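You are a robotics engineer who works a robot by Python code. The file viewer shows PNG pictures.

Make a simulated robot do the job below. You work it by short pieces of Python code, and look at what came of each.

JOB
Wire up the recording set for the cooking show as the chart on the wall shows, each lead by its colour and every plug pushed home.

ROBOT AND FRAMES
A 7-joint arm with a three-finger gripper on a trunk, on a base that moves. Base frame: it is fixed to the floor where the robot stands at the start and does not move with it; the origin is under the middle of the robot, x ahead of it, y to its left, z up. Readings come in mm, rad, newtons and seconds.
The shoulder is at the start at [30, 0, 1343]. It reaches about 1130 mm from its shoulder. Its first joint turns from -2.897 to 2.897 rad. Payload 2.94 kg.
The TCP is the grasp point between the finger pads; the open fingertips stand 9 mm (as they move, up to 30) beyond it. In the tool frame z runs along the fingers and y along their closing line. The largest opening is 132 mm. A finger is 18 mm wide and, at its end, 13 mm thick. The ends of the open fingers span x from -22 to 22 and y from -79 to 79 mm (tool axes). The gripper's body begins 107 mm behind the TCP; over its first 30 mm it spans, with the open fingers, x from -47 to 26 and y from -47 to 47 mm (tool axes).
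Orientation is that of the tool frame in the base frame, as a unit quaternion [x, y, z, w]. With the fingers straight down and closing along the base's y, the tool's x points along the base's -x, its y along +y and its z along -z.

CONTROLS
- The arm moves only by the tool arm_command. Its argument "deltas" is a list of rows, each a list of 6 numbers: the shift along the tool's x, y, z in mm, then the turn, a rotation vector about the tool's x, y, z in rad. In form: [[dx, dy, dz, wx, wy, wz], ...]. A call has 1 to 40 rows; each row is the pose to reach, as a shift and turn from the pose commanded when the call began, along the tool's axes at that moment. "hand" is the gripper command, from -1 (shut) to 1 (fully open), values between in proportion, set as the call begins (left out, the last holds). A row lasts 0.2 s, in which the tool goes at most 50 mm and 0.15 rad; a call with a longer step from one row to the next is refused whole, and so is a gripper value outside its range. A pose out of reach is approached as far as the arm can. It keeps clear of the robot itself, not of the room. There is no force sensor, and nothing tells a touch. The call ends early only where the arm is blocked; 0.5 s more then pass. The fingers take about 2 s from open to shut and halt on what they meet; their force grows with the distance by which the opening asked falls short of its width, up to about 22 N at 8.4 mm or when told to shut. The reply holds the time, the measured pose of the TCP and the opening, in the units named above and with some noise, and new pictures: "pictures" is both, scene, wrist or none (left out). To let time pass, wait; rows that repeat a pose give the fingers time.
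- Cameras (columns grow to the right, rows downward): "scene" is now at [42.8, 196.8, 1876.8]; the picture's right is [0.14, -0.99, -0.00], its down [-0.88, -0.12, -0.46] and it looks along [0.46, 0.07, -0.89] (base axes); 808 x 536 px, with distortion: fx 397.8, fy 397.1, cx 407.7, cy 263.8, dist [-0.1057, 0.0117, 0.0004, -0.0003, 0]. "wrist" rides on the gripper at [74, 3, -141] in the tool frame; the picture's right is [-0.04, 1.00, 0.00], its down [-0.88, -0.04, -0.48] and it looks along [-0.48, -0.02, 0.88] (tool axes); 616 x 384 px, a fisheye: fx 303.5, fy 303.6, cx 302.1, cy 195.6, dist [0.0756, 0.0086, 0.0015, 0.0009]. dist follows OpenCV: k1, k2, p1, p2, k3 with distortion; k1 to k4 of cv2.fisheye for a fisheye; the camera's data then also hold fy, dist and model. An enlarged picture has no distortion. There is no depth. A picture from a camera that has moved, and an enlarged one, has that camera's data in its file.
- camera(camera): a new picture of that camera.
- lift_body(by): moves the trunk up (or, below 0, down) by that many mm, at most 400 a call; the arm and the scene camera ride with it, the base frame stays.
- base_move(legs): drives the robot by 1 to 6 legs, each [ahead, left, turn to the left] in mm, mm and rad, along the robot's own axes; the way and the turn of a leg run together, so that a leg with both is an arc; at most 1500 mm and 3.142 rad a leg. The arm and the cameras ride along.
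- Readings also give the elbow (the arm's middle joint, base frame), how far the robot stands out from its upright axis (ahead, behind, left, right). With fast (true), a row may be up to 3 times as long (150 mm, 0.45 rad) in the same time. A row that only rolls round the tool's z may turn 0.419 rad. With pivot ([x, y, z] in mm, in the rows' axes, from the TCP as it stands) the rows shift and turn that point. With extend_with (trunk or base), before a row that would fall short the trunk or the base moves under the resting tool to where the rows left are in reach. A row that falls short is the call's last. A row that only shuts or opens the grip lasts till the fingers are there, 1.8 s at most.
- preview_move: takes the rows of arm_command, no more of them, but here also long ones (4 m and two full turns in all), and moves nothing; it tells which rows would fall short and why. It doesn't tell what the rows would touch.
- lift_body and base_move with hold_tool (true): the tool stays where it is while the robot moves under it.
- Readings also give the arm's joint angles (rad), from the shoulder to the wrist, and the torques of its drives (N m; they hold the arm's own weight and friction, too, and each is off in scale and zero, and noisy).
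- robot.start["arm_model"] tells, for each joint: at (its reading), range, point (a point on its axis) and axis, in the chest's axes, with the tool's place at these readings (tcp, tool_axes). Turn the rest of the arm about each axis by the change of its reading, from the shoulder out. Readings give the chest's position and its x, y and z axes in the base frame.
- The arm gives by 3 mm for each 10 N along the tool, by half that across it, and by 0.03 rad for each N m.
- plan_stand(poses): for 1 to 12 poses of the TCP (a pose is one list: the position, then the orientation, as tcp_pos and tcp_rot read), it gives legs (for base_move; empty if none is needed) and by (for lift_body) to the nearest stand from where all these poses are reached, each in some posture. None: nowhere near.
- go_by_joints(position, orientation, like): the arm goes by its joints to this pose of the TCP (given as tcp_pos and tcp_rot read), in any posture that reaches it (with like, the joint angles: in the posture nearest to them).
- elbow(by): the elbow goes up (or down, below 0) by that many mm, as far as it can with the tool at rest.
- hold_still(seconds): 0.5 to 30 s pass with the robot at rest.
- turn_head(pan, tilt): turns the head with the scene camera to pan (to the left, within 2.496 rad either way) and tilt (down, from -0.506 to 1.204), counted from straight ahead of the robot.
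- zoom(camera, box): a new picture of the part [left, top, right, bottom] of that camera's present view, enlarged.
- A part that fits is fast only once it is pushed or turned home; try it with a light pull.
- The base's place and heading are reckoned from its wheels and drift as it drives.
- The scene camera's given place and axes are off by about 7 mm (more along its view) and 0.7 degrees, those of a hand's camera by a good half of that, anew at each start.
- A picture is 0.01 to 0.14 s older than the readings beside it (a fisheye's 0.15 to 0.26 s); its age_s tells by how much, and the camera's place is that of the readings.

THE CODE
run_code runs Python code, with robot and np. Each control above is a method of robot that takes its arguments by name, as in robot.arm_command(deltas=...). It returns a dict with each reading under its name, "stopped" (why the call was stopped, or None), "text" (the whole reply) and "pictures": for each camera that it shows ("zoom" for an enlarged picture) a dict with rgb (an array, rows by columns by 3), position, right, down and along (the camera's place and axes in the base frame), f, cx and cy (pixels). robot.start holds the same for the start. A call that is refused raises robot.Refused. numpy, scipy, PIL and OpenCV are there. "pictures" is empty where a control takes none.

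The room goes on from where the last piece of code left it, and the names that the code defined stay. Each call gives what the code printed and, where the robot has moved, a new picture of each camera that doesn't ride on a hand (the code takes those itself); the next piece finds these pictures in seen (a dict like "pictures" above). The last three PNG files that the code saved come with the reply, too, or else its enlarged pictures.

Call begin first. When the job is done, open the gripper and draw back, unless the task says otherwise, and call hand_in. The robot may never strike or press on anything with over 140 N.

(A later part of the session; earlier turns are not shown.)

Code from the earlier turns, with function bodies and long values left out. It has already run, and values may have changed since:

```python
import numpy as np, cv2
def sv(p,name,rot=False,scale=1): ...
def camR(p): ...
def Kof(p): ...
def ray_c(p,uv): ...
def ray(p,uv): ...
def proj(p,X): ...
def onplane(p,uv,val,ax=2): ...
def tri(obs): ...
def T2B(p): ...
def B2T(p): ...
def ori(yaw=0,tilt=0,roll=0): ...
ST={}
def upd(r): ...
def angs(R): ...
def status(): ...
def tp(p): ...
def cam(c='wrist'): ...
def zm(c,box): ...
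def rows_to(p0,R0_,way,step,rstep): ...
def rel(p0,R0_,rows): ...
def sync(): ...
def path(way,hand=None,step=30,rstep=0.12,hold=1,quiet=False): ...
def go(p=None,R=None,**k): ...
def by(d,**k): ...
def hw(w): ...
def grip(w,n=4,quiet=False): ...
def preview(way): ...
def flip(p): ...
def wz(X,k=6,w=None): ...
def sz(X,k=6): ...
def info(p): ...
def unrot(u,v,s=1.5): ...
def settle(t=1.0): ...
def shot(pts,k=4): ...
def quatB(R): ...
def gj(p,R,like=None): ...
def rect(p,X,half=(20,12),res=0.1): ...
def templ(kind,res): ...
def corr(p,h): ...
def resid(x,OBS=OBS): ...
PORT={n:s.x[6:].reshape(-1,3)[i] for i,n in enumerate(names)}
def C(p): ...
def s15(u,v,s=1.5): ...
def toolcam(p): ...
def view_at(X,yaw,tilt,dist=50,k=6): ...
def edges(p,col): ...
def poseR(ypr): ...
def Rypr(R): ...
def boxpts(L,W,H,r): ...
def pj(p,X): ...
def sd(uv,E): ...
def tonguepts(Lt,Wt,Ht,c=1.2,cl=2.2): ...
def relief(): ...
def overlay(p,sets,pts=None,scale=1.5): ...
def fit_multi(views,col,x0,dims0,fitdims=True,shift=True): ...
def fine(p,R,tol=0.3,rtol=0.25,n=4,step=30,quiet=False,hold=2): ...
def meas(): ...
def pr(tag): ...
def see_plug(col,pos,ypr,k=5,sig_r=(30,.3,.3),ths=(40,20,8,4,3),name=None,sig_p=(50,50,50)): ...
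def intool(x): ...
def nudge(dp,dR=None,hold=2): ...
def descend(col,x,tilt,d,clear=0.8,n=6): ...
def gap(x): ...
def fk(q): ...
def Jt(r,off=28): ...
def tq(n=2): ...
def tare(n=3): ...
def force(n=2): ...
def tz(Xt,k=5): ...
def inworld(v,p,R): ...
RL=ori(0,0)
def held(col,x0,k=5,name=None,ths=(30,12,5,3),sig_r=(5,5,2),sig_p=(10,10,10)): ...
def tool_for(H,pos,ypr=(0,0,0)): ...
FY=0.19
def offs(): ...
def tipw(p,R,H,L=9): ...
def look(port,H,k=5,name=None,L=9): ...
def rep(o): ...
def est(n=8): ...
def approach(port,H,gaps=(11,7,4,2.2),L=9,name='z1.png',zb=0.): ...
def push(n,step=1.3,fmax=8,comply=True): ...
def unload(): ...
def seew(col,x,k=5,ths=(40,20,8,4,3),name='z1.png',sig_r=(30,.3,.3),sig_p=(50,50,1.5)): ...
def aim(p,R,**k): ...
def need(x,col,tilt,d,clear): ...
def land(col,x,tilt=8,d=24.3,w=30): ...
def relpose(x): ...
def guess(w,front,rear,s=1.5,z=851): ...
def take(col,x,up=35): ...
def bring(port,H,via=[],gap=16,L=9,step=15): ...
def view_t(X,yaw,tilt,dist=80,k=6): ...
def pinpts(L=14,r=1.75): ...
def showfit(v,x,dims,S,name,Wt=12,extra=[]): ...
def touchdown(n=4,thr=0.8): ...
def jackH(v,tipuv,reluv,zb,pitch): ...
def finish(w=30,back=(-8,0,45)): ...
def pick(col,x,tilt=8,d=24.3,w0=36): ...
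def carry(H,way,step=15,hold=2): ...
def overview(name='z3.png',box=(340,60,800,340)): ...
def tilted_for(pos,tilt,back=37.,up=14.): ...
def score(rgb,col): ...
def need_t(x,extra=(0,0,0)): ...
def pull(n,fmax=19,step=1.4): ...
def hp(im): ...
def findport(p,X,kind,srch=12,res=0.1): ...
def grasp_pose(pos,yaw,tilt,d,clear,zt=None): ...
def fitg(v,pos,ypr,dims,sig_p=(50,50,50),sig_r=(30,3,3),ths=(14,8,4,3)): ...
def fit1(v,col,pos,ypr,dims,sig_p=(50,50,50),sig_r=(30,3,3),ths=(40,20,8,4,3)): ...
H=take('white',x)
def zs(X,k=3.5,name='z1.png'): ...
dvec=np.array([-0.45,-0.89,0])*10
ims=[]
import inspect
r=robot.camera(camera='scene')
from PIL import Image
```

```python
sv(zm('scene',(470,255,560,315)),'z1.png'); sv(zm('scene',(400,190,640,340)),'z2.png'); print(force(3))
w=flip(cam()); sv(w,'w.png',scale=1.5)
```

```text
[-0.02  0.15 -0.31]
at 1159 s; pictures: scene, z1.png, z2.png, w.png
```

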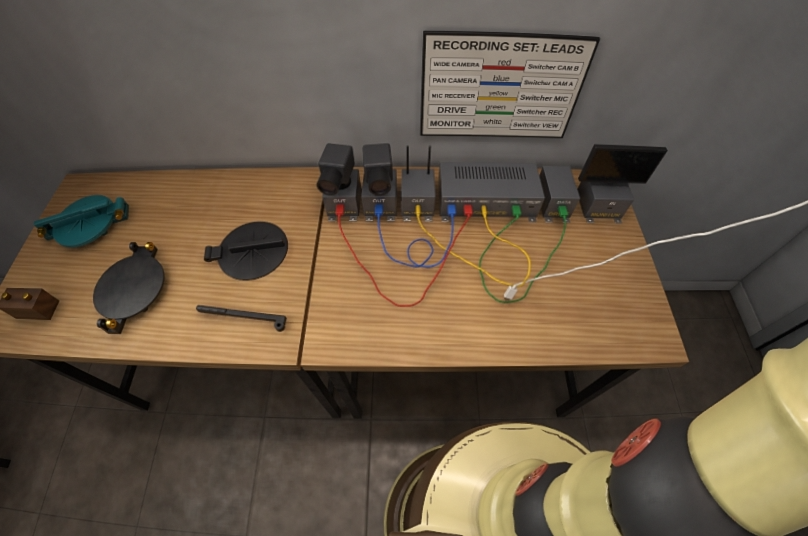

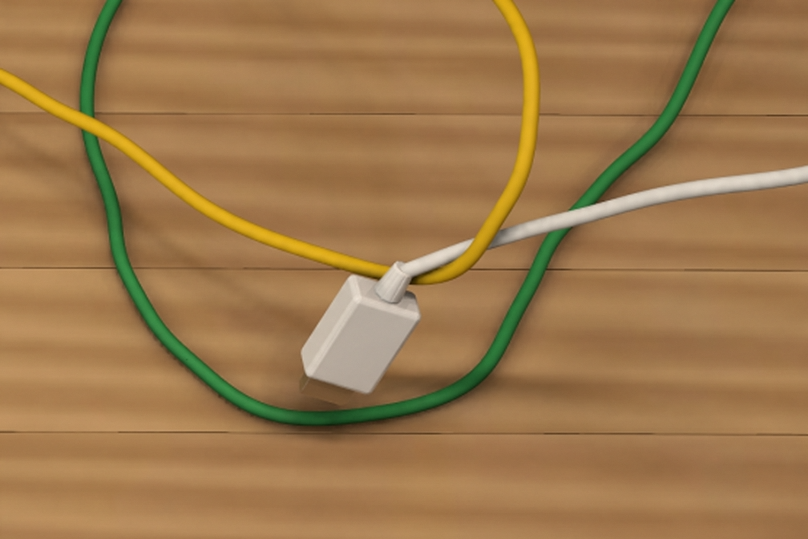

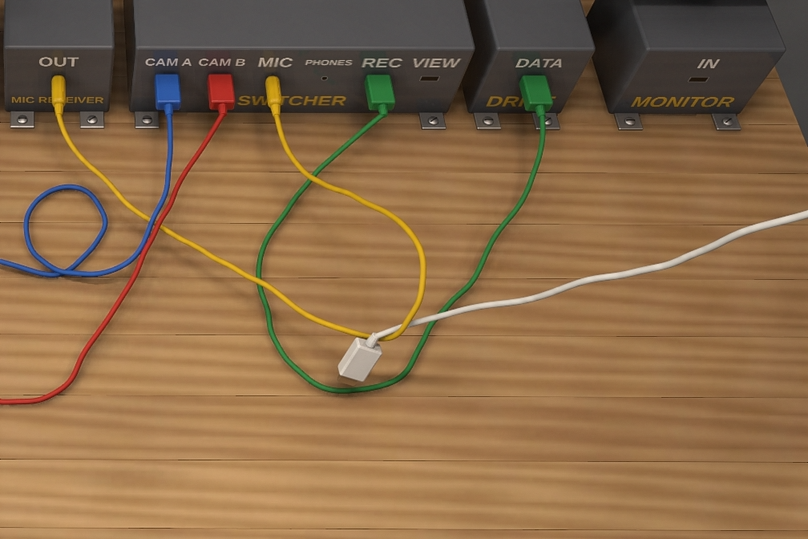

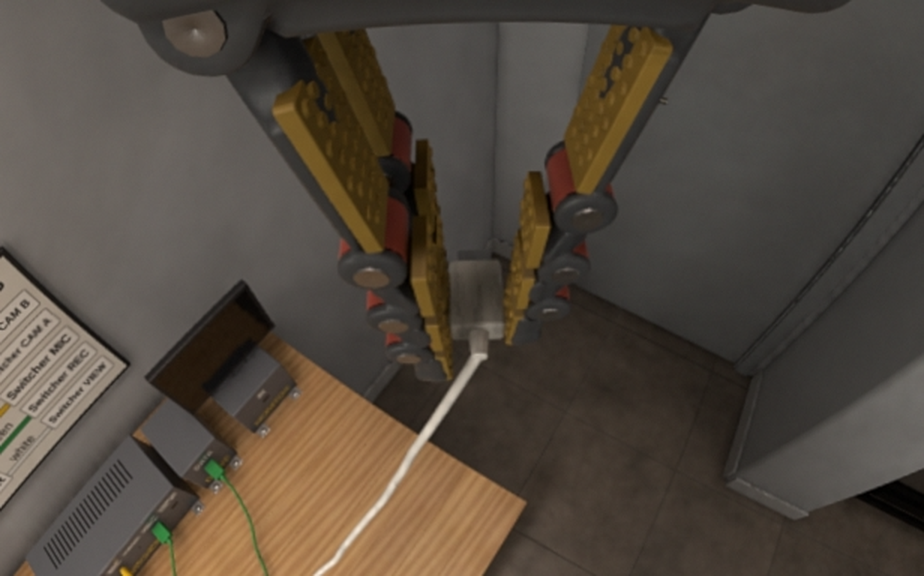

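```python
for i in range(4):
    r=robot.lift_body(by=20); sync(); F=force(2); print(i,ST['p'],F,r['stopped'])
    if np.linalg.norm(F)>1.8: break
sv(zm('scene',(400,190,640,340)),'z2.png'); sv(zm('scene',(480,240,580,310)),'z1.png')
```

```text
0 [ 462.65 -478.88 1481.1 ] [ 0.02  0.13 -0.34] None
1 [ 463.7  -478.29 1502.2 ] [ 0.06  0.2  -0.4 ] None
2 [ 462.77 -477.88 1521.7 ] [-0.06  0.16 -0.17] None
3 [ 462.46 -478.84 1542.2 ] [-0.14  0.02 -0.06] None
at 1167 s; pictures: scene, z2.png, z1.png
```

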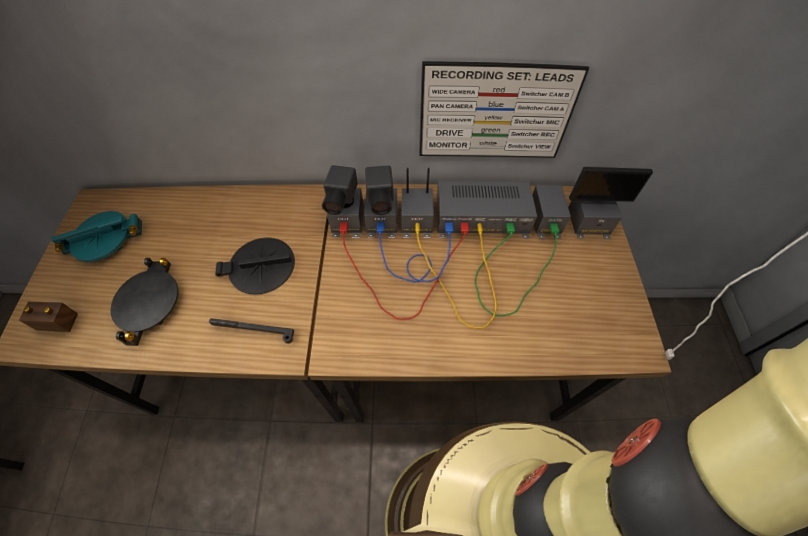

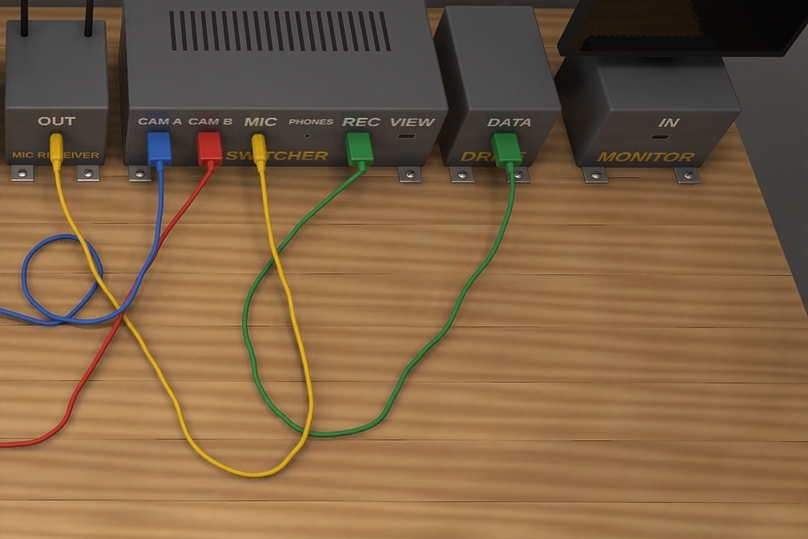

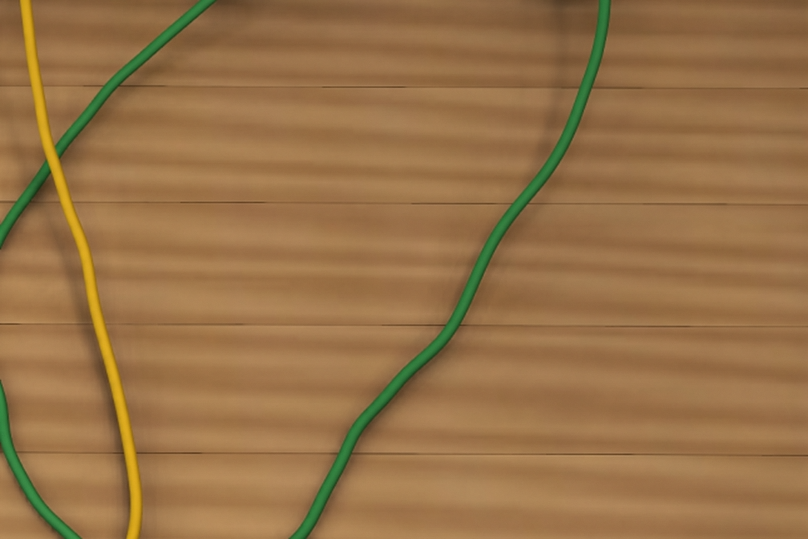

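```python
robot.hold_still(seconds=8); sync()
sv(zm('scene',(600,280,760,400)),'z1.png')
robot.hold_still(seconds=0.5); sync()
sv(zm('scene',(600,280,760,400)),'z2.png')
w=flip(cam()); sv(w,'w.png',scale=1.5)
status(); print(ST['r'].keys())
```

```text
p [ 462.46 -478.84 1542.2 ] yaw,tilt,roll [-54.68   8.05   0.17] w 21.0 q [0.876, 0.101, 0.159, 1.199, -0.007, 1.538, 0.079] stop None t 1165.9
dict_keys(['stopped', 'text', 'time_s', 'tcp_pos', 'tcp_rot', 'width', 'joint angles', 'joint torques', 'elbow', 'trunk travel left (down, up)', 'robot x, y, heading', 'stands out', 'chest position', 'chest axes', 'head pan, tilt', 'pictures'])
at 1176 s; pictures: scene, z1.png, z2.png, w.png
```

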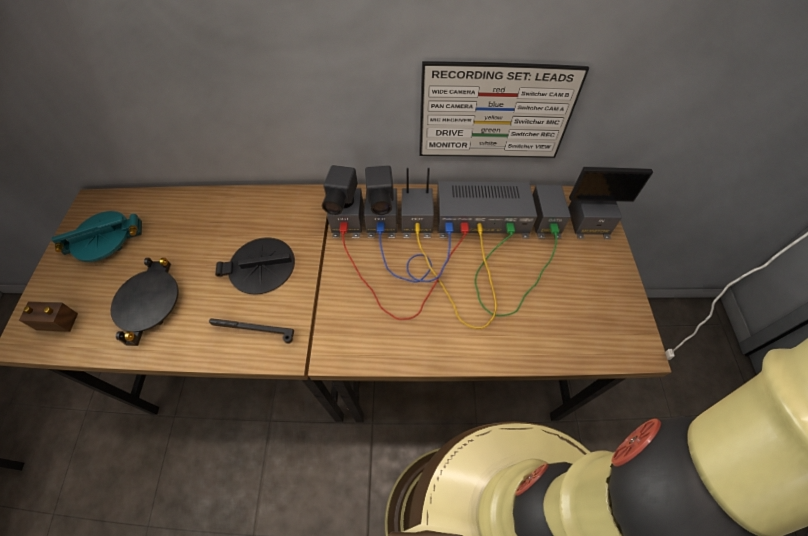

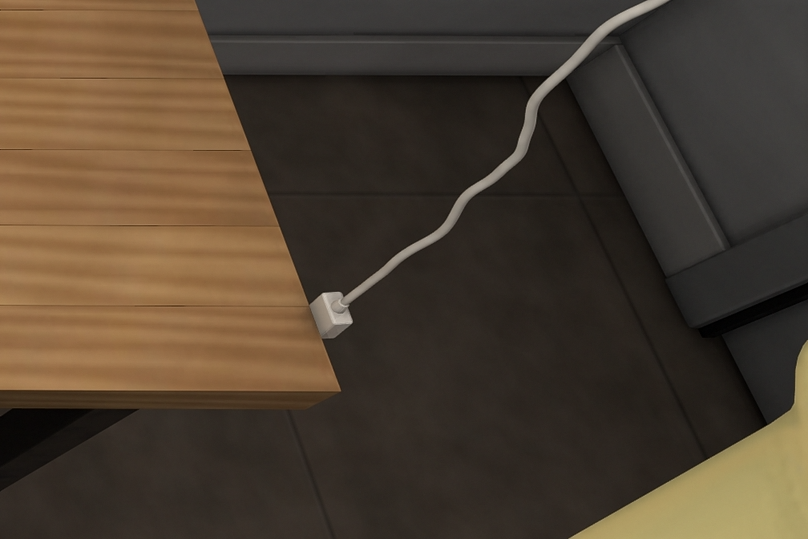

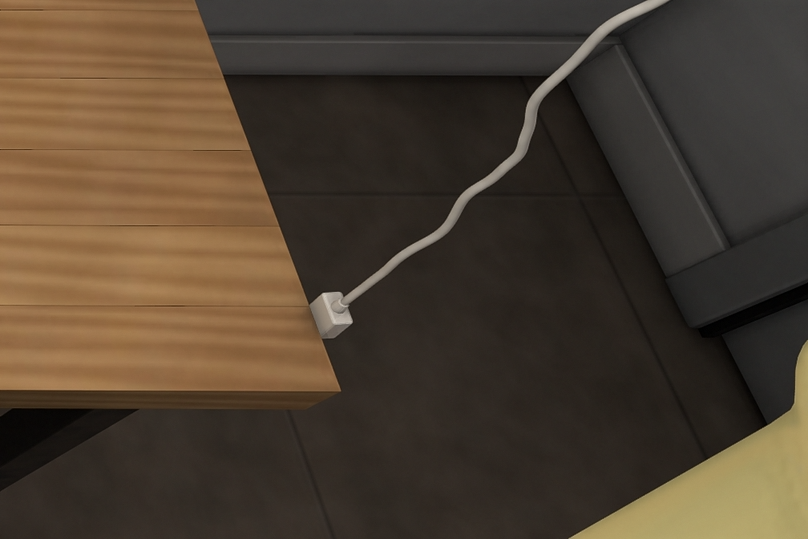

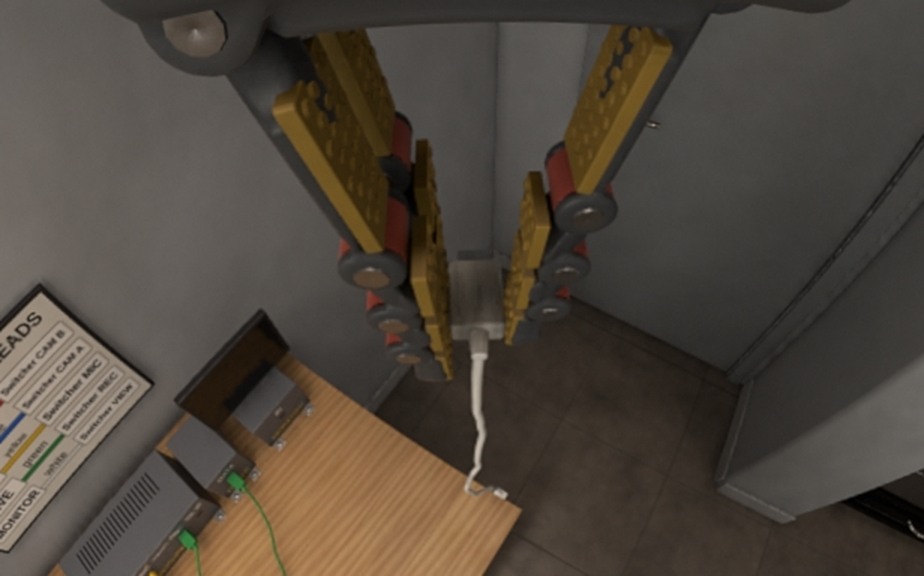

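```python
sync(); print(ST['r']['trunk travel left (down, up)'])
r=robot.lift_body(by=60); sync(); print(force(2)); robot.hold_still(seconds=4); sync()
status()
X=np.array([450,-480,900.])
vs=sz(X,5); sv(vs,'z1.png')
vw=wz(X,5); sv(vw,'z2.png')
print(type(vs), vs.keys() if isinstance(vs,dict) else None)
```

```text
[-360.0, 180.0]
[-0.11 -0.02 -0.11]
p [ 462.38 -477.79 1601.7 ] yaw,tilt,roll [-54.68   8.05   0.17] w 21.0 q [0.876, 0.103, 0.157, 1.199, -0.007, 1.539, 0.077] stop None t 1177.9
<class 'dict'> dict_keys(['position', 'right', 'down', 'along', 'f', 'cx', 'cy', 'age_s', 'rgb'])
at 1183 s; pictures: scene, z1.png, z2.png
```

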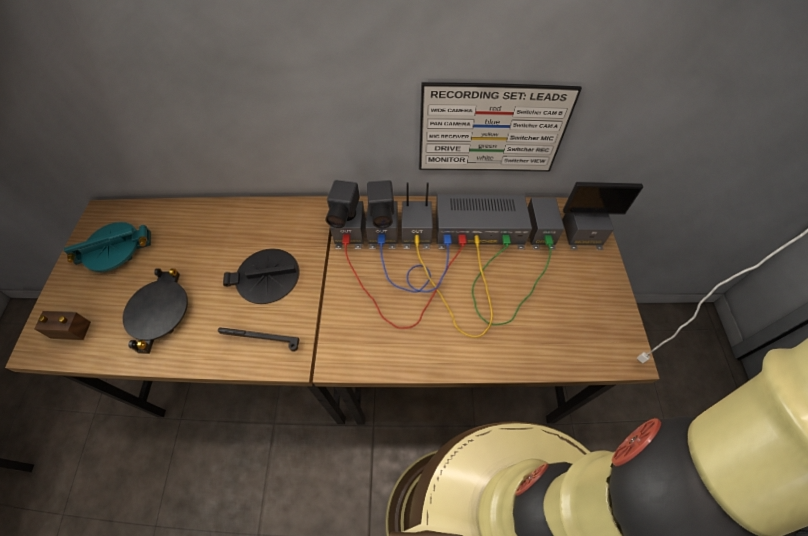

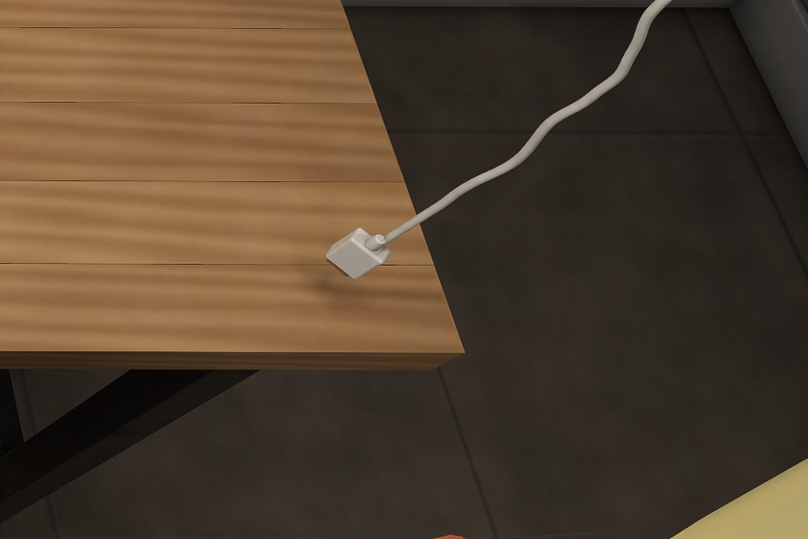

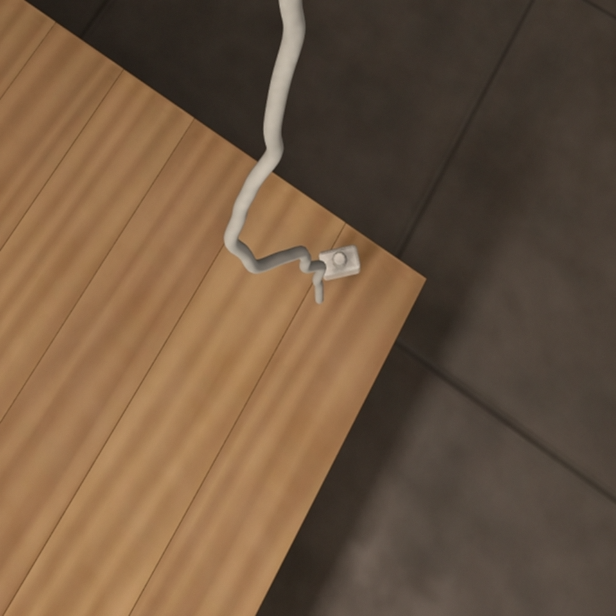

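```python
way=[(np.array([700,-410,1602.]),ori(-12,8))]
print(preview(way))
go(np.array([700,-410,1602.]),ori(-12,8),step=10,hold=2); robot.hold_still(seconds=5); sync(); status()
X=np.array([690,-410,890.])
sv(sz(X,5),'z1.png'); sv(wz(X,5),'z2.png')
```

```text
every row is in reach
p [ 700.89 -410.1  1602.7 ] yaw,tilt,roll [-12.14   8.15   0.11] w 21.0 q [0.572, 0.586, -0.003, 0.67, 0.054, 1.749, -0.349] stop None t 1189.9
p [ 700.89 -410.1  1602.7 ] yaw,tilt,roll [-12.14   8.15   0.11] w 21.0 q [0.572, 0.586, -0.003, 0.67, 0.054, 1.749, -0.349] stop None t 1189.9
at 1195 s; pictures: scene, z1.png, z2.png
```

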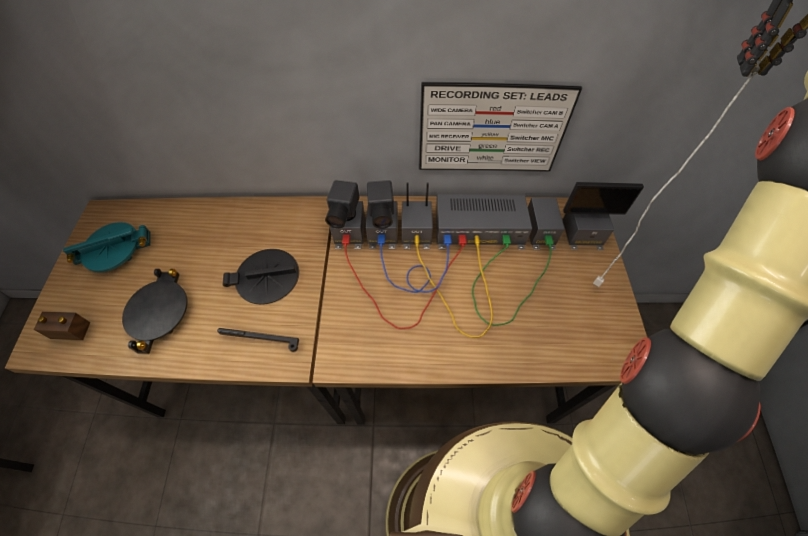

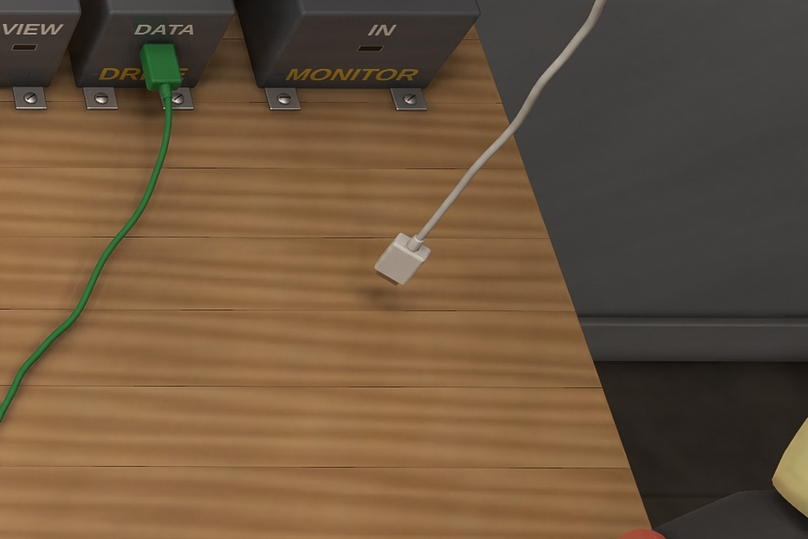

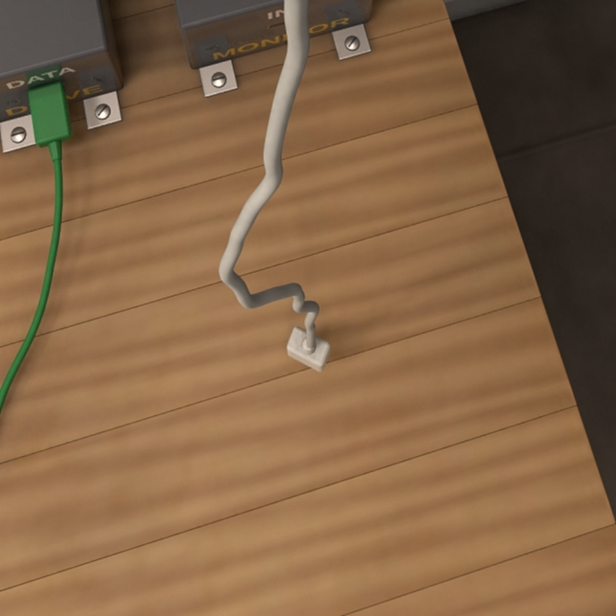

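```python
R0=ori(-12,8)
path([(np.array([725,-430,1602.]),R0)],step=6,hold=5)
d=np.array([np.cos(np.radians(150)),np.sin(np.radians(150)),0])
p0=np.array([725,-430,1602.])
path([(p0+[0,0,-30],R0),(p0+d*40+[0,0,-45],R0),(p0+d*90+[0,0,-85],R0),(p0+d*120+[0,0,-125],R0)],step=8,hold=3); settle(.5); status()
X=np.array([680,-410,850.])
sv(sz(X,5),'z1.png'); sv(wz(X,5),'z2.png')
```

```text
p [ 725.42 -430.99 1603.3 ] yaw,tilt,roll [ 0.07 -0.12 -0.12] w 21.0 q [0.576, 0.935, -0.152, 0.218, 0.052, 2.004, -0.346] stop None t 1198.4
p [ 620.73 -372.11 1475.6 ] yaw,tilt,roll [ 0.07 -0.12 -0.12] w 21.0 q [0.59, 0.112, 0.344, 1.253, 0.052, 1.299, -0.394] stop None t 1205.0
p [ 620.33 -371.62 1476.  ] yaw,tilt,roll [ 0.07 -0.12 -0.12] w 21.0 q [0.588, 0.112, 0.344, 1.255, 0.051, 1.299, -0.394] stop None t 1205.5
at 1206 s; pictures: scene, z1.png, z2.png
```

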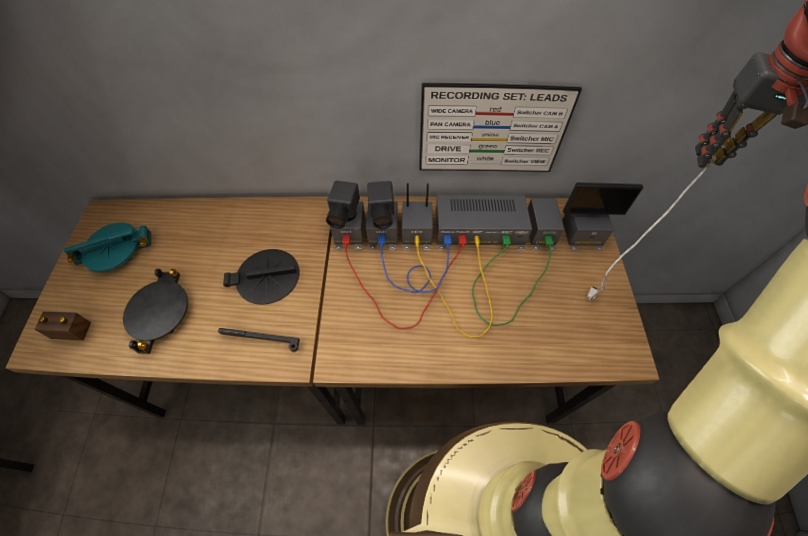

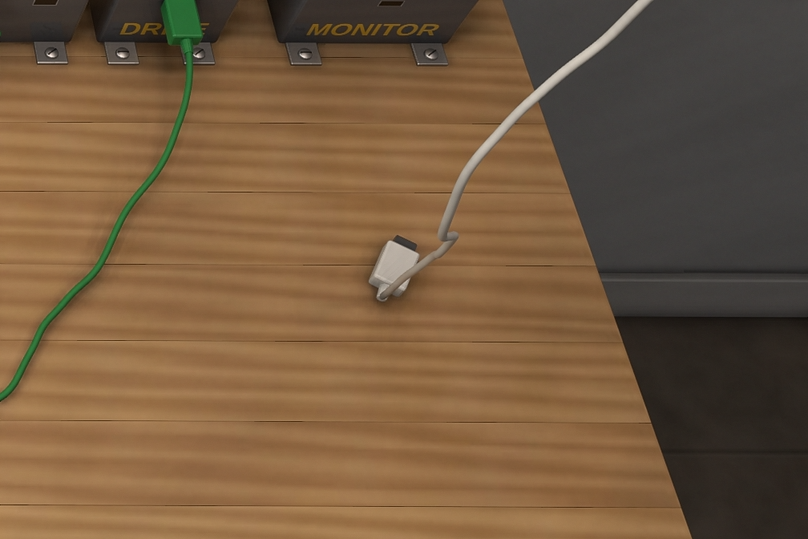

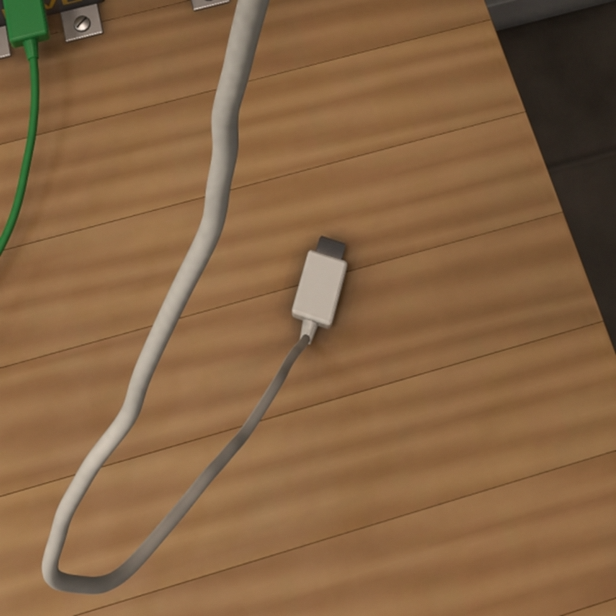

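```python
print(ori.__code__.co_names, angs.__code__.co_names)
import types
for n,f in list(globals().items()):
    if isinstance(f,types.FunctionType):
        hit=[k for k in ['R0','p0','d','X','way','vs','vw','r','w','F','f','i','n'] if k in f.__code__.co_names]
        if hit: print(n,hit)
print(R0); print(ori(0,0)); print(RL)
```

```text
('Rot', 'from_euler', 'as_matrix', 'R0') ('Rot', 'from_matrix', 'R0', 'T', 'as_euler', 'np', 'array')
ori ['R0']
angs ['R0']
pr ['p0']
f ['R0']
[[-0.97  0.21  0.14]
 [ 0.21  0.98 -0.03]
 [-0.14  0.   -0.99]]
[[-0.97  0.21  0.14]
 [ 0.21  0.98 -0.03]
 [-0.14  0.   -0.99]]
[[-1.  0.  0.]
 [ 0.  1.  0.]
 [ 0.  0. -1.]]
at 1206 s; pictures: none, as the robot has not moved
```

```python
Rold=R0.copy(); R0=np.diag([-1.,1,-1]); print(np.abs(ori(-12,8)-Rold).max()); status()
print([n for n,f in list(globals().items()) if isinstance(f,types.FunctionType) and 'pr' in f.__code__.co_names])
assert np.abs(ori(-12,8)-Rold).max()<1e-6
# lay the lead
path([(np.array([560,-360,1400.]),ori(-12,8)),(np.array([510,-330,1320.]),ori(-10,8)),(np.array([490,-290,1250.]),ori(-5,8))],step=10,hold=2); settle(.5); status()
print(ST['r']['chest position'])
overview('z1.png',(440,200,700,390))
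```

```text
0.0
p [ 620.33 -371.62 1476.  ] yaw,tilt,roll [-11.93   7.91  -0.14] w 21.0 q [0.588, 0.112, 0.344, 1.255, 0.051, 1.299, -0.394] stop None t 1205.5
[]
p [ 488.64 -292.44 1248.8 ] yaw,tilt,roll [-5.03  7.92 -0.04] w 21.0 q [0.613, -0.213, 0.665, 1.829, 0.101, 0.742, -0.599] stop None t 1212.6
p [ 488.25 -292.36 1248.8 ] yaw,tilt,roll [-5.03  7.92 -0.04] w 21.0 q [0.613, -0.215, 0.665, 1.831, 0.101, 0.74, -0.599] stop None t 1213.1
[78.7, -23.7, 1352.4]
at 1213 s; pictures: scene, z1.png
```

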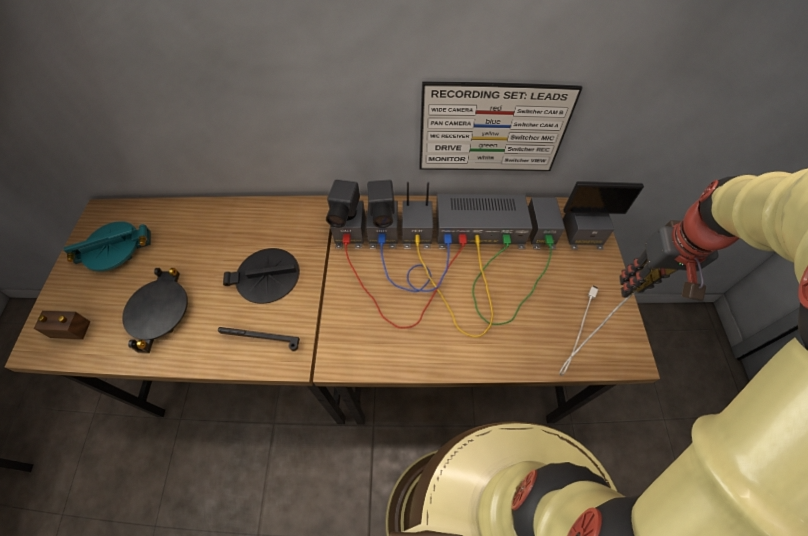

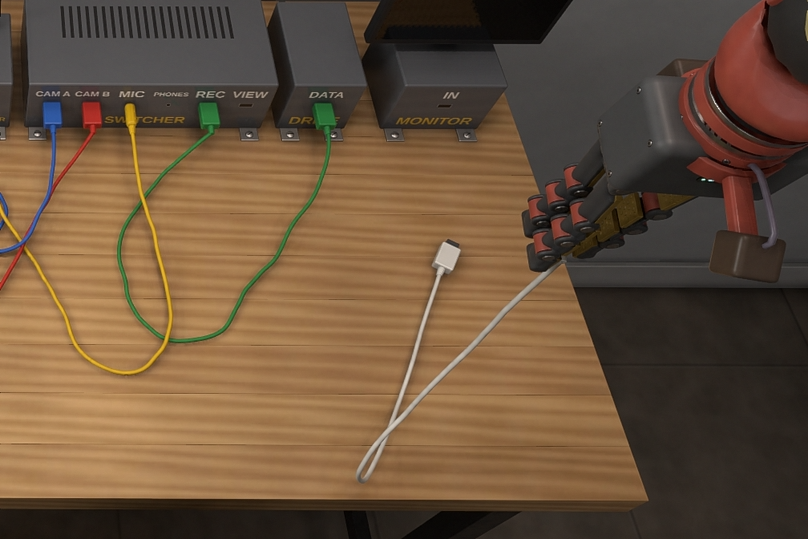

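```python
path([(np.array([540,-240,1195.]),ori(0,8))],step=10,hold=2)
r=robot.lift_body(by=-235,hold_tool=True); print(r['stopped']); sync(); status()
path([(np.array([640,-215,1110.]),ori(0,8)),(np.array([730,-202,1020.]),ori(0,8))],step=12,hold=2); settle(.5); status()
H1,e=held('white',H,name='z2.png'); print('free',H1,e)
H2,e=held('white',H,sig_r=(2,.15,.3)); print('tied',H2,e)
overview('z1.png',(440,160,740,390))
```

```text
p [ 537.75 -241.61 1193.  ] yaw,tilt,roll [ 0.28  8.17 -0.21] w 21.0 q [0.466, -0.124, 0.723, 1.796, 0.108, 0.618, -0.557] stop None t 1215.5
None
p [ 537.75 -241.61 1193.  ] yaw,tilt,roll [ 0.28  8.17 -0.21] w 21.0 q [0.466, -0.124, 0.723, 1.796, 0.108, 0.618, -0.557] stop None t 1215.5
p [ 730.12 -203.6  1019.7 ] yaw,tilt,roll [-0.32  7.81 -0.36] w 21.0 q [0.265, 0.192, 0.627, 1.297, 0.042, 0.887, -0.288] stop None t 1225.4
p [ 729.73 -203.51 1020.  ] yaw,tilt,roll [-0.2   7.92 -0.38] w 21.0 q [0.265, 0.192, 0.627, 1.299, 0.042, 0.887, -0.288] stop None t 1225.9
free [ 26.2   -0.81 -30.1   -0.7   -1.96  -0.19] 1.0069427717081965
tied [ 26.41  -0.84 -31.43  -0.71  -8.24  -0.12] 1.0772815708112797
at 1226 s; pictures: scene, z2.png, z1.png
```

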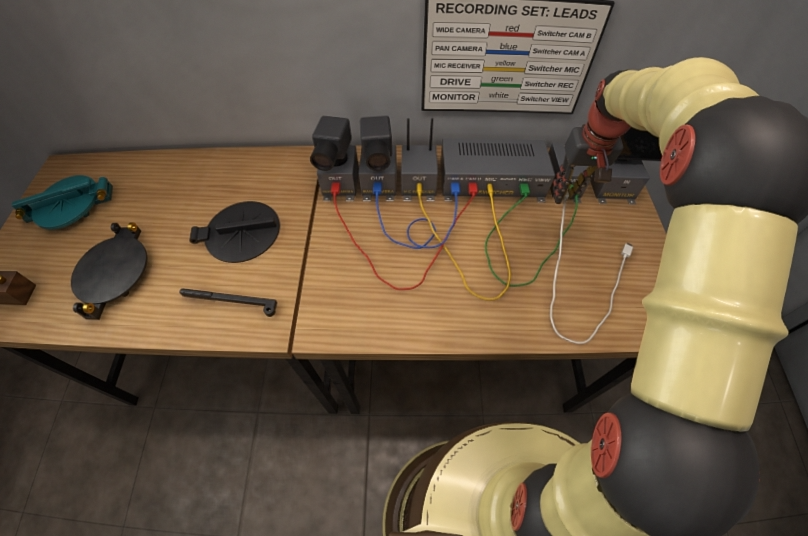

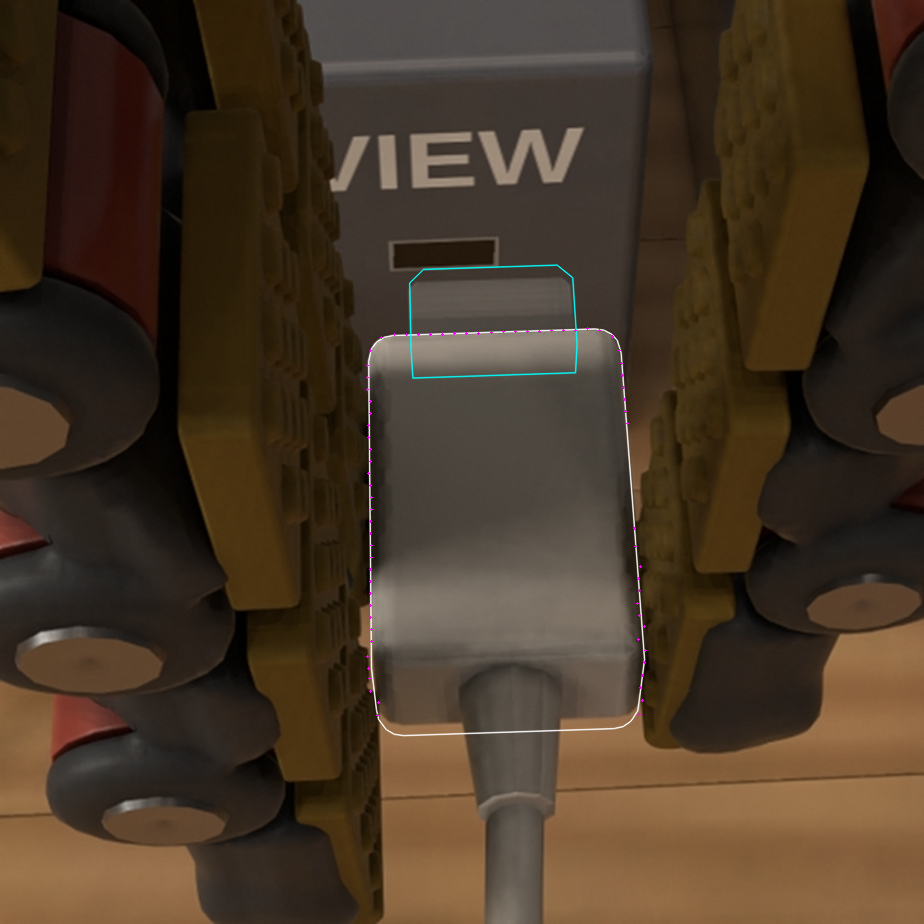

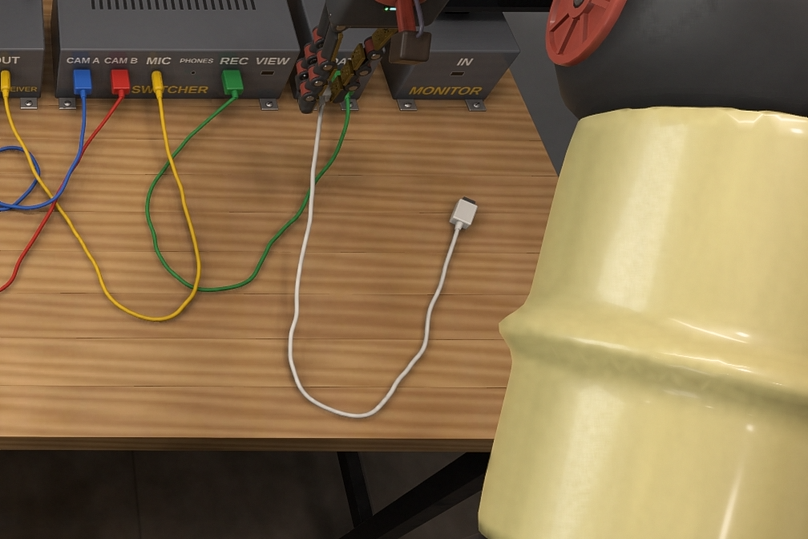

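```python
print({k:np.round(v,1).tolist() for k,v in PORT.items()})
H=(H+H2)/2
bring('VIEW',H,via=[(np.array([790,-201.7,960.]),(FY,0,0)),(np.array([815,-201.7,905.]),(FY,0,0))])
sv(sz(PORT['VIEW']+[-30,0,0],6),'z2.png')
w=flip(cam()); sv(w,'w.png',scale=1.5)
```

```text
{'WIDE': [862.4, 344.2, 888.9], 'PAN': [862.8, 233.8, 888.9], 'RX': [863.1, 124.4, 888.9], 'CAMA': [863.5, 28.5, 888.9], 'CAMB': [863.6, -17.7, 888.9], 'MIC': [863.8, -63.6, 888.9], 'PHONES': [863.9, -109.6, 888.9], 'REC': [864.1, -155.5, 888.9], 'VIEW': [864.2, -201.7, 888.9], 'DATA': [864.5, -291.7, 888.9], 'MON': [865.0, -436.2, 888.9]}
p [ 807.68 -200.81  913.7 ] yaw,tilt,roll [0.77 7.99 0.24] w 21.0 q [0.237, 0.487, 0.607, 1.093, 0.056, 0.813, -0.288] stop None t 1228.7
rot err [-0.2  -0.18 -0.01] [16.67 -0.38  2.81] 0.9649423956871033
at 1229 s; pictures: scene, z1.png, z2.png, w.png
```

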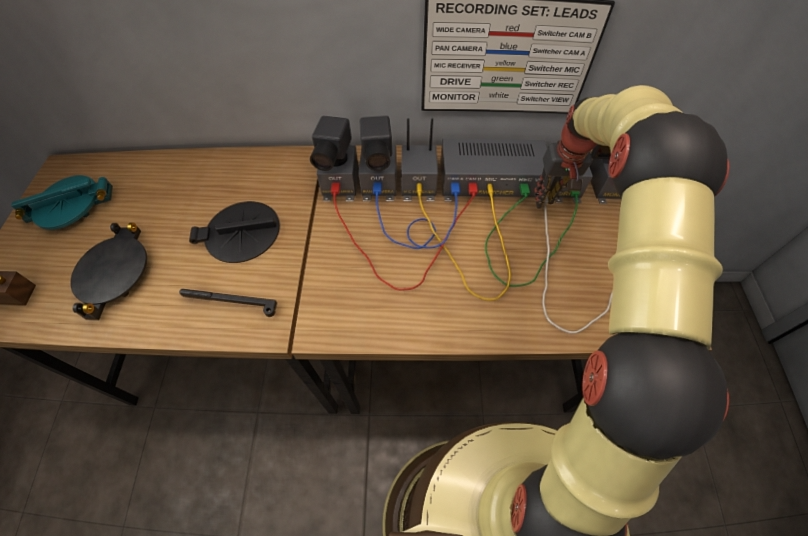

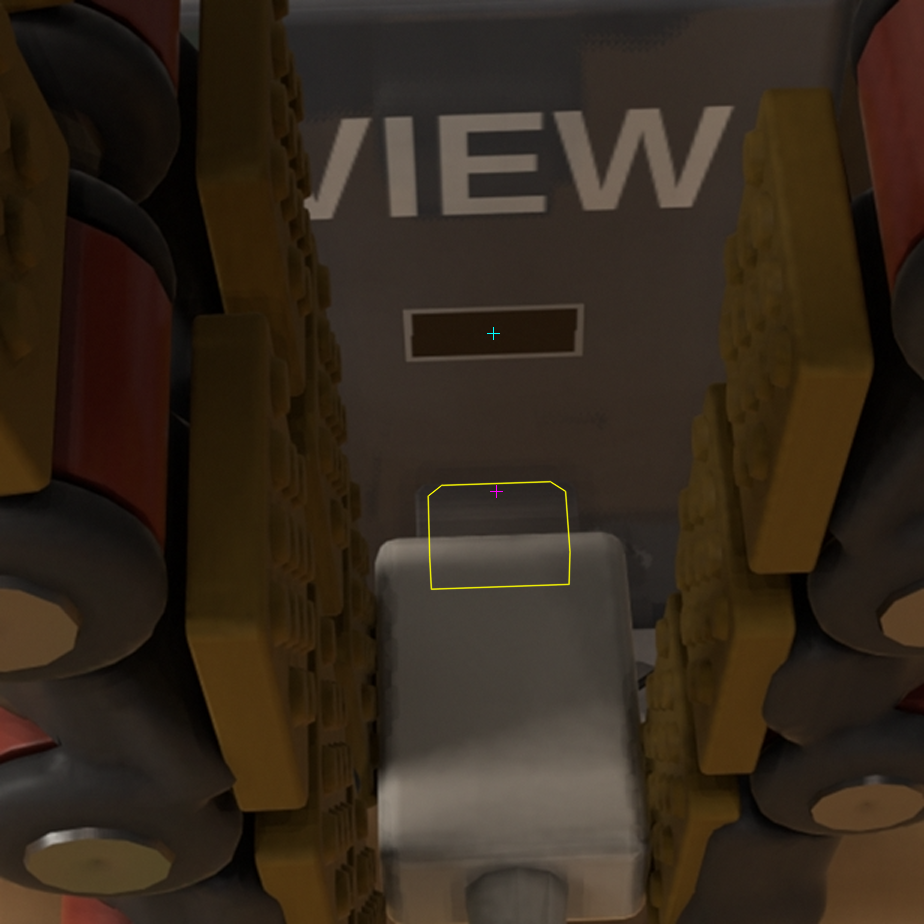

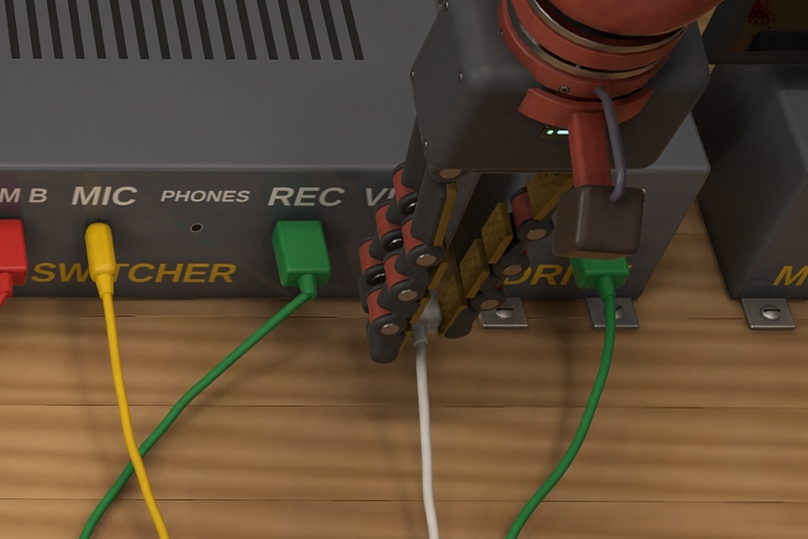

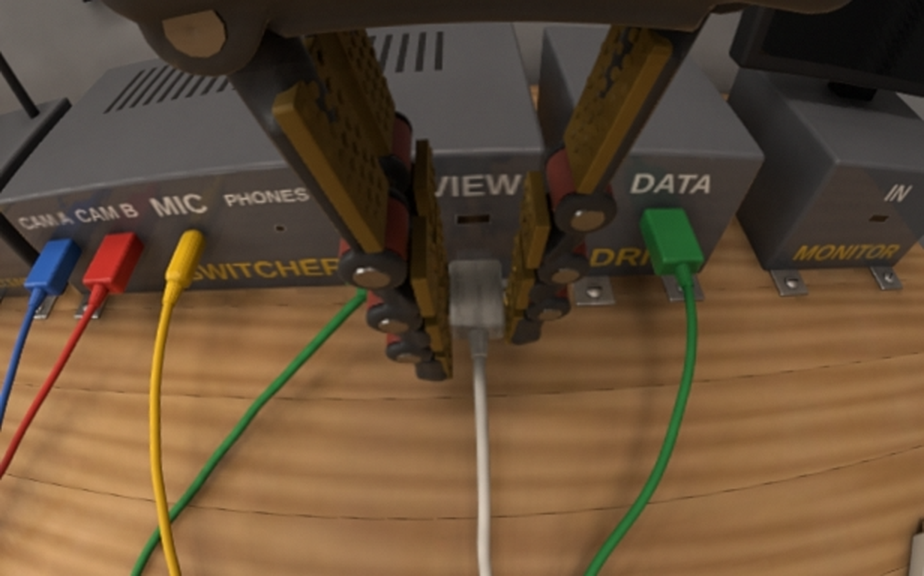

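```python
approach('VIEW',H,gaps=(12,9.5,7,4.5,2.5),zb=-0.25,name='z2.png')
ST['u0']=ST['cp'][0]; ST['F']=np.zeros(3); push(5,fmax=6)
o=look('VIEW',H,name='z1.png')
```

```text
gap,left,up [13.07 -0.03  0.37] s 0.94 [0.74 7.99 0.27]
gap,left,up [ 9.3   0.46 -0.26] s 0.94 [0.71 8.09 0.26]
gap,left,up [ 7.4  -0.22 -0.67] s 0.91 [0.69 8.02 0.26]
gap,left,up [4.13 0.21 0.38] s -0.96 [0.75 8.06 0.26]
gap,left,up [ 2.28  0.13 -0.14] s -0.96 [0.7  8.08 0.27]
adv 1.3 F [ 0.07  0.02 -0.04] read-cp [-0.65 -1.83 -0.36] [0.77 7.99 0.24] w 21.0
adv 2.6 F [ 0.28  0.01 -1.23] read-cp [-1.59 -0.17 -2.06] [0.77 7.99 0.24] w 21.0
adv 3.9 F [-2.31  0.38 -0.76] read-cp [-2.07 -2.08 -1.16] [0.77 7.88 0.26] w 21.0
adv 5.2 F [-3.65  0.41 -0.79] read-cp [-1.97 -1.26 -0.06] [0.77 7.99 0.24] w 21.0
adv 6.5 F [-4.97  0.54 -0.31] read-cp [-2.78 -1.37 -0.06] [0.77 7.78 0.38] w 21.0
at 1242 s; pictures: scene, z2.png, z1.png
```

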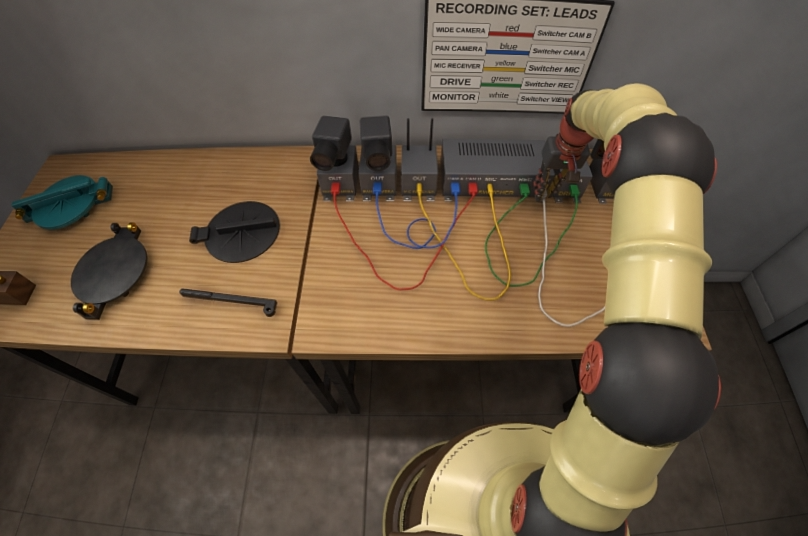

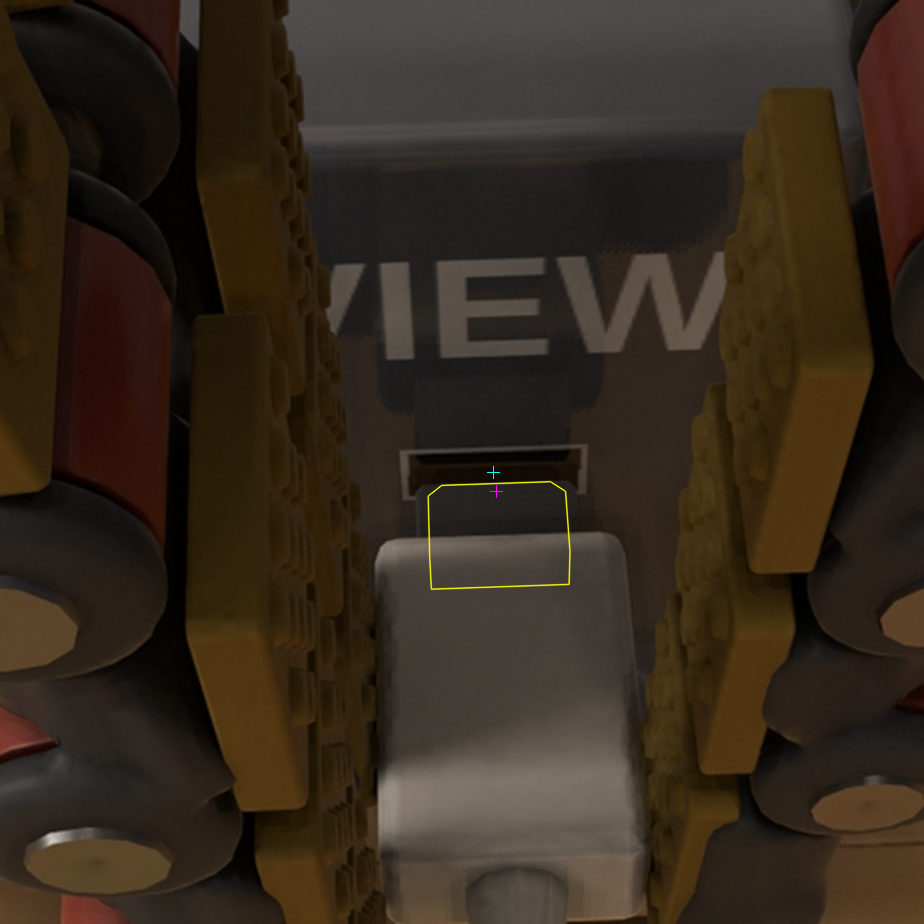

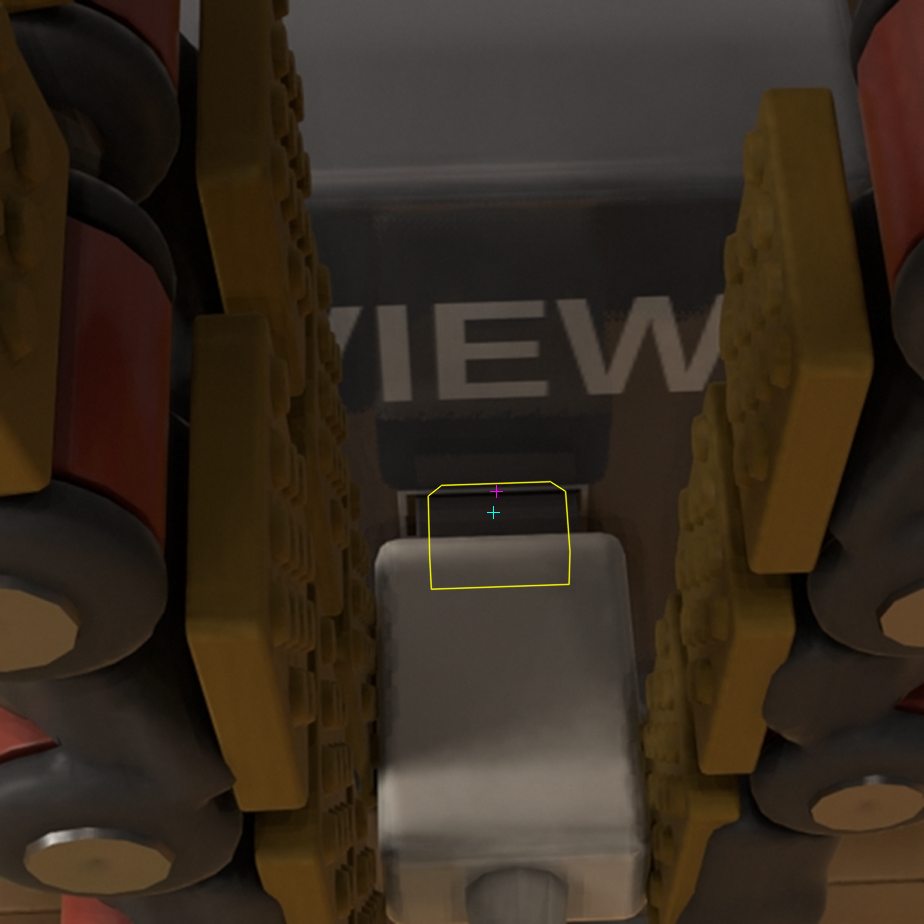

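```python
push(13,fmax=18)
o=look('VIEW',H,name='z1.png')
```

```text
adv 7.8 F [-6.87  0.87  0.46] read-cp [-3.29 -2.46 -1.46] [0.77 7.78 0.38] w 21.0
adv 9.1 F [-8.3   0.92  0.87] read-cp [-4.58 -1.95 -0.16] [0.77 7.78 0.38] w 21.0
adv 10.4 F [-10.5   -0.29   1.37] read-cp [-4.42 -1.35 -1.06] [0.77 7.54 0.29] w 21.0
adv 11.7 F [-13.63   0.93   1.79] read-cp [-5.8  -2.15 -1.46] [0.76 7.53 0.18] w 21.0
adv 13.0 F [-9.8   0.88  0.42] read-cp [-4.08 -1.47 -0.26] [0.76 7.53 0.18] w 21.0
adv 14.3 F [-10.11  -0.25   0.24] read-cp [-5.26 -1.4  -1.26] [0.76 7.53 0.18] w 21.0
adv 15.6 F [-11.61  -0.41   0.62] read-cp [-6.35 -1.34 -1.16] [0.75 7.52 0.18] w 21.0
adv 16.9 F [-14.79  -0.41   1.26] read-cp [-7.55 -1.36 -1.16] [0.51 7.28 0.11] w 21.0
adv 18.2 F [-18.15   1.11   2.03] read-cp [-7.54 -1.44 -1.26] [0.64 6.96 0.37] w 21.0
at 1253 s; pictures: scene, z1.png
```

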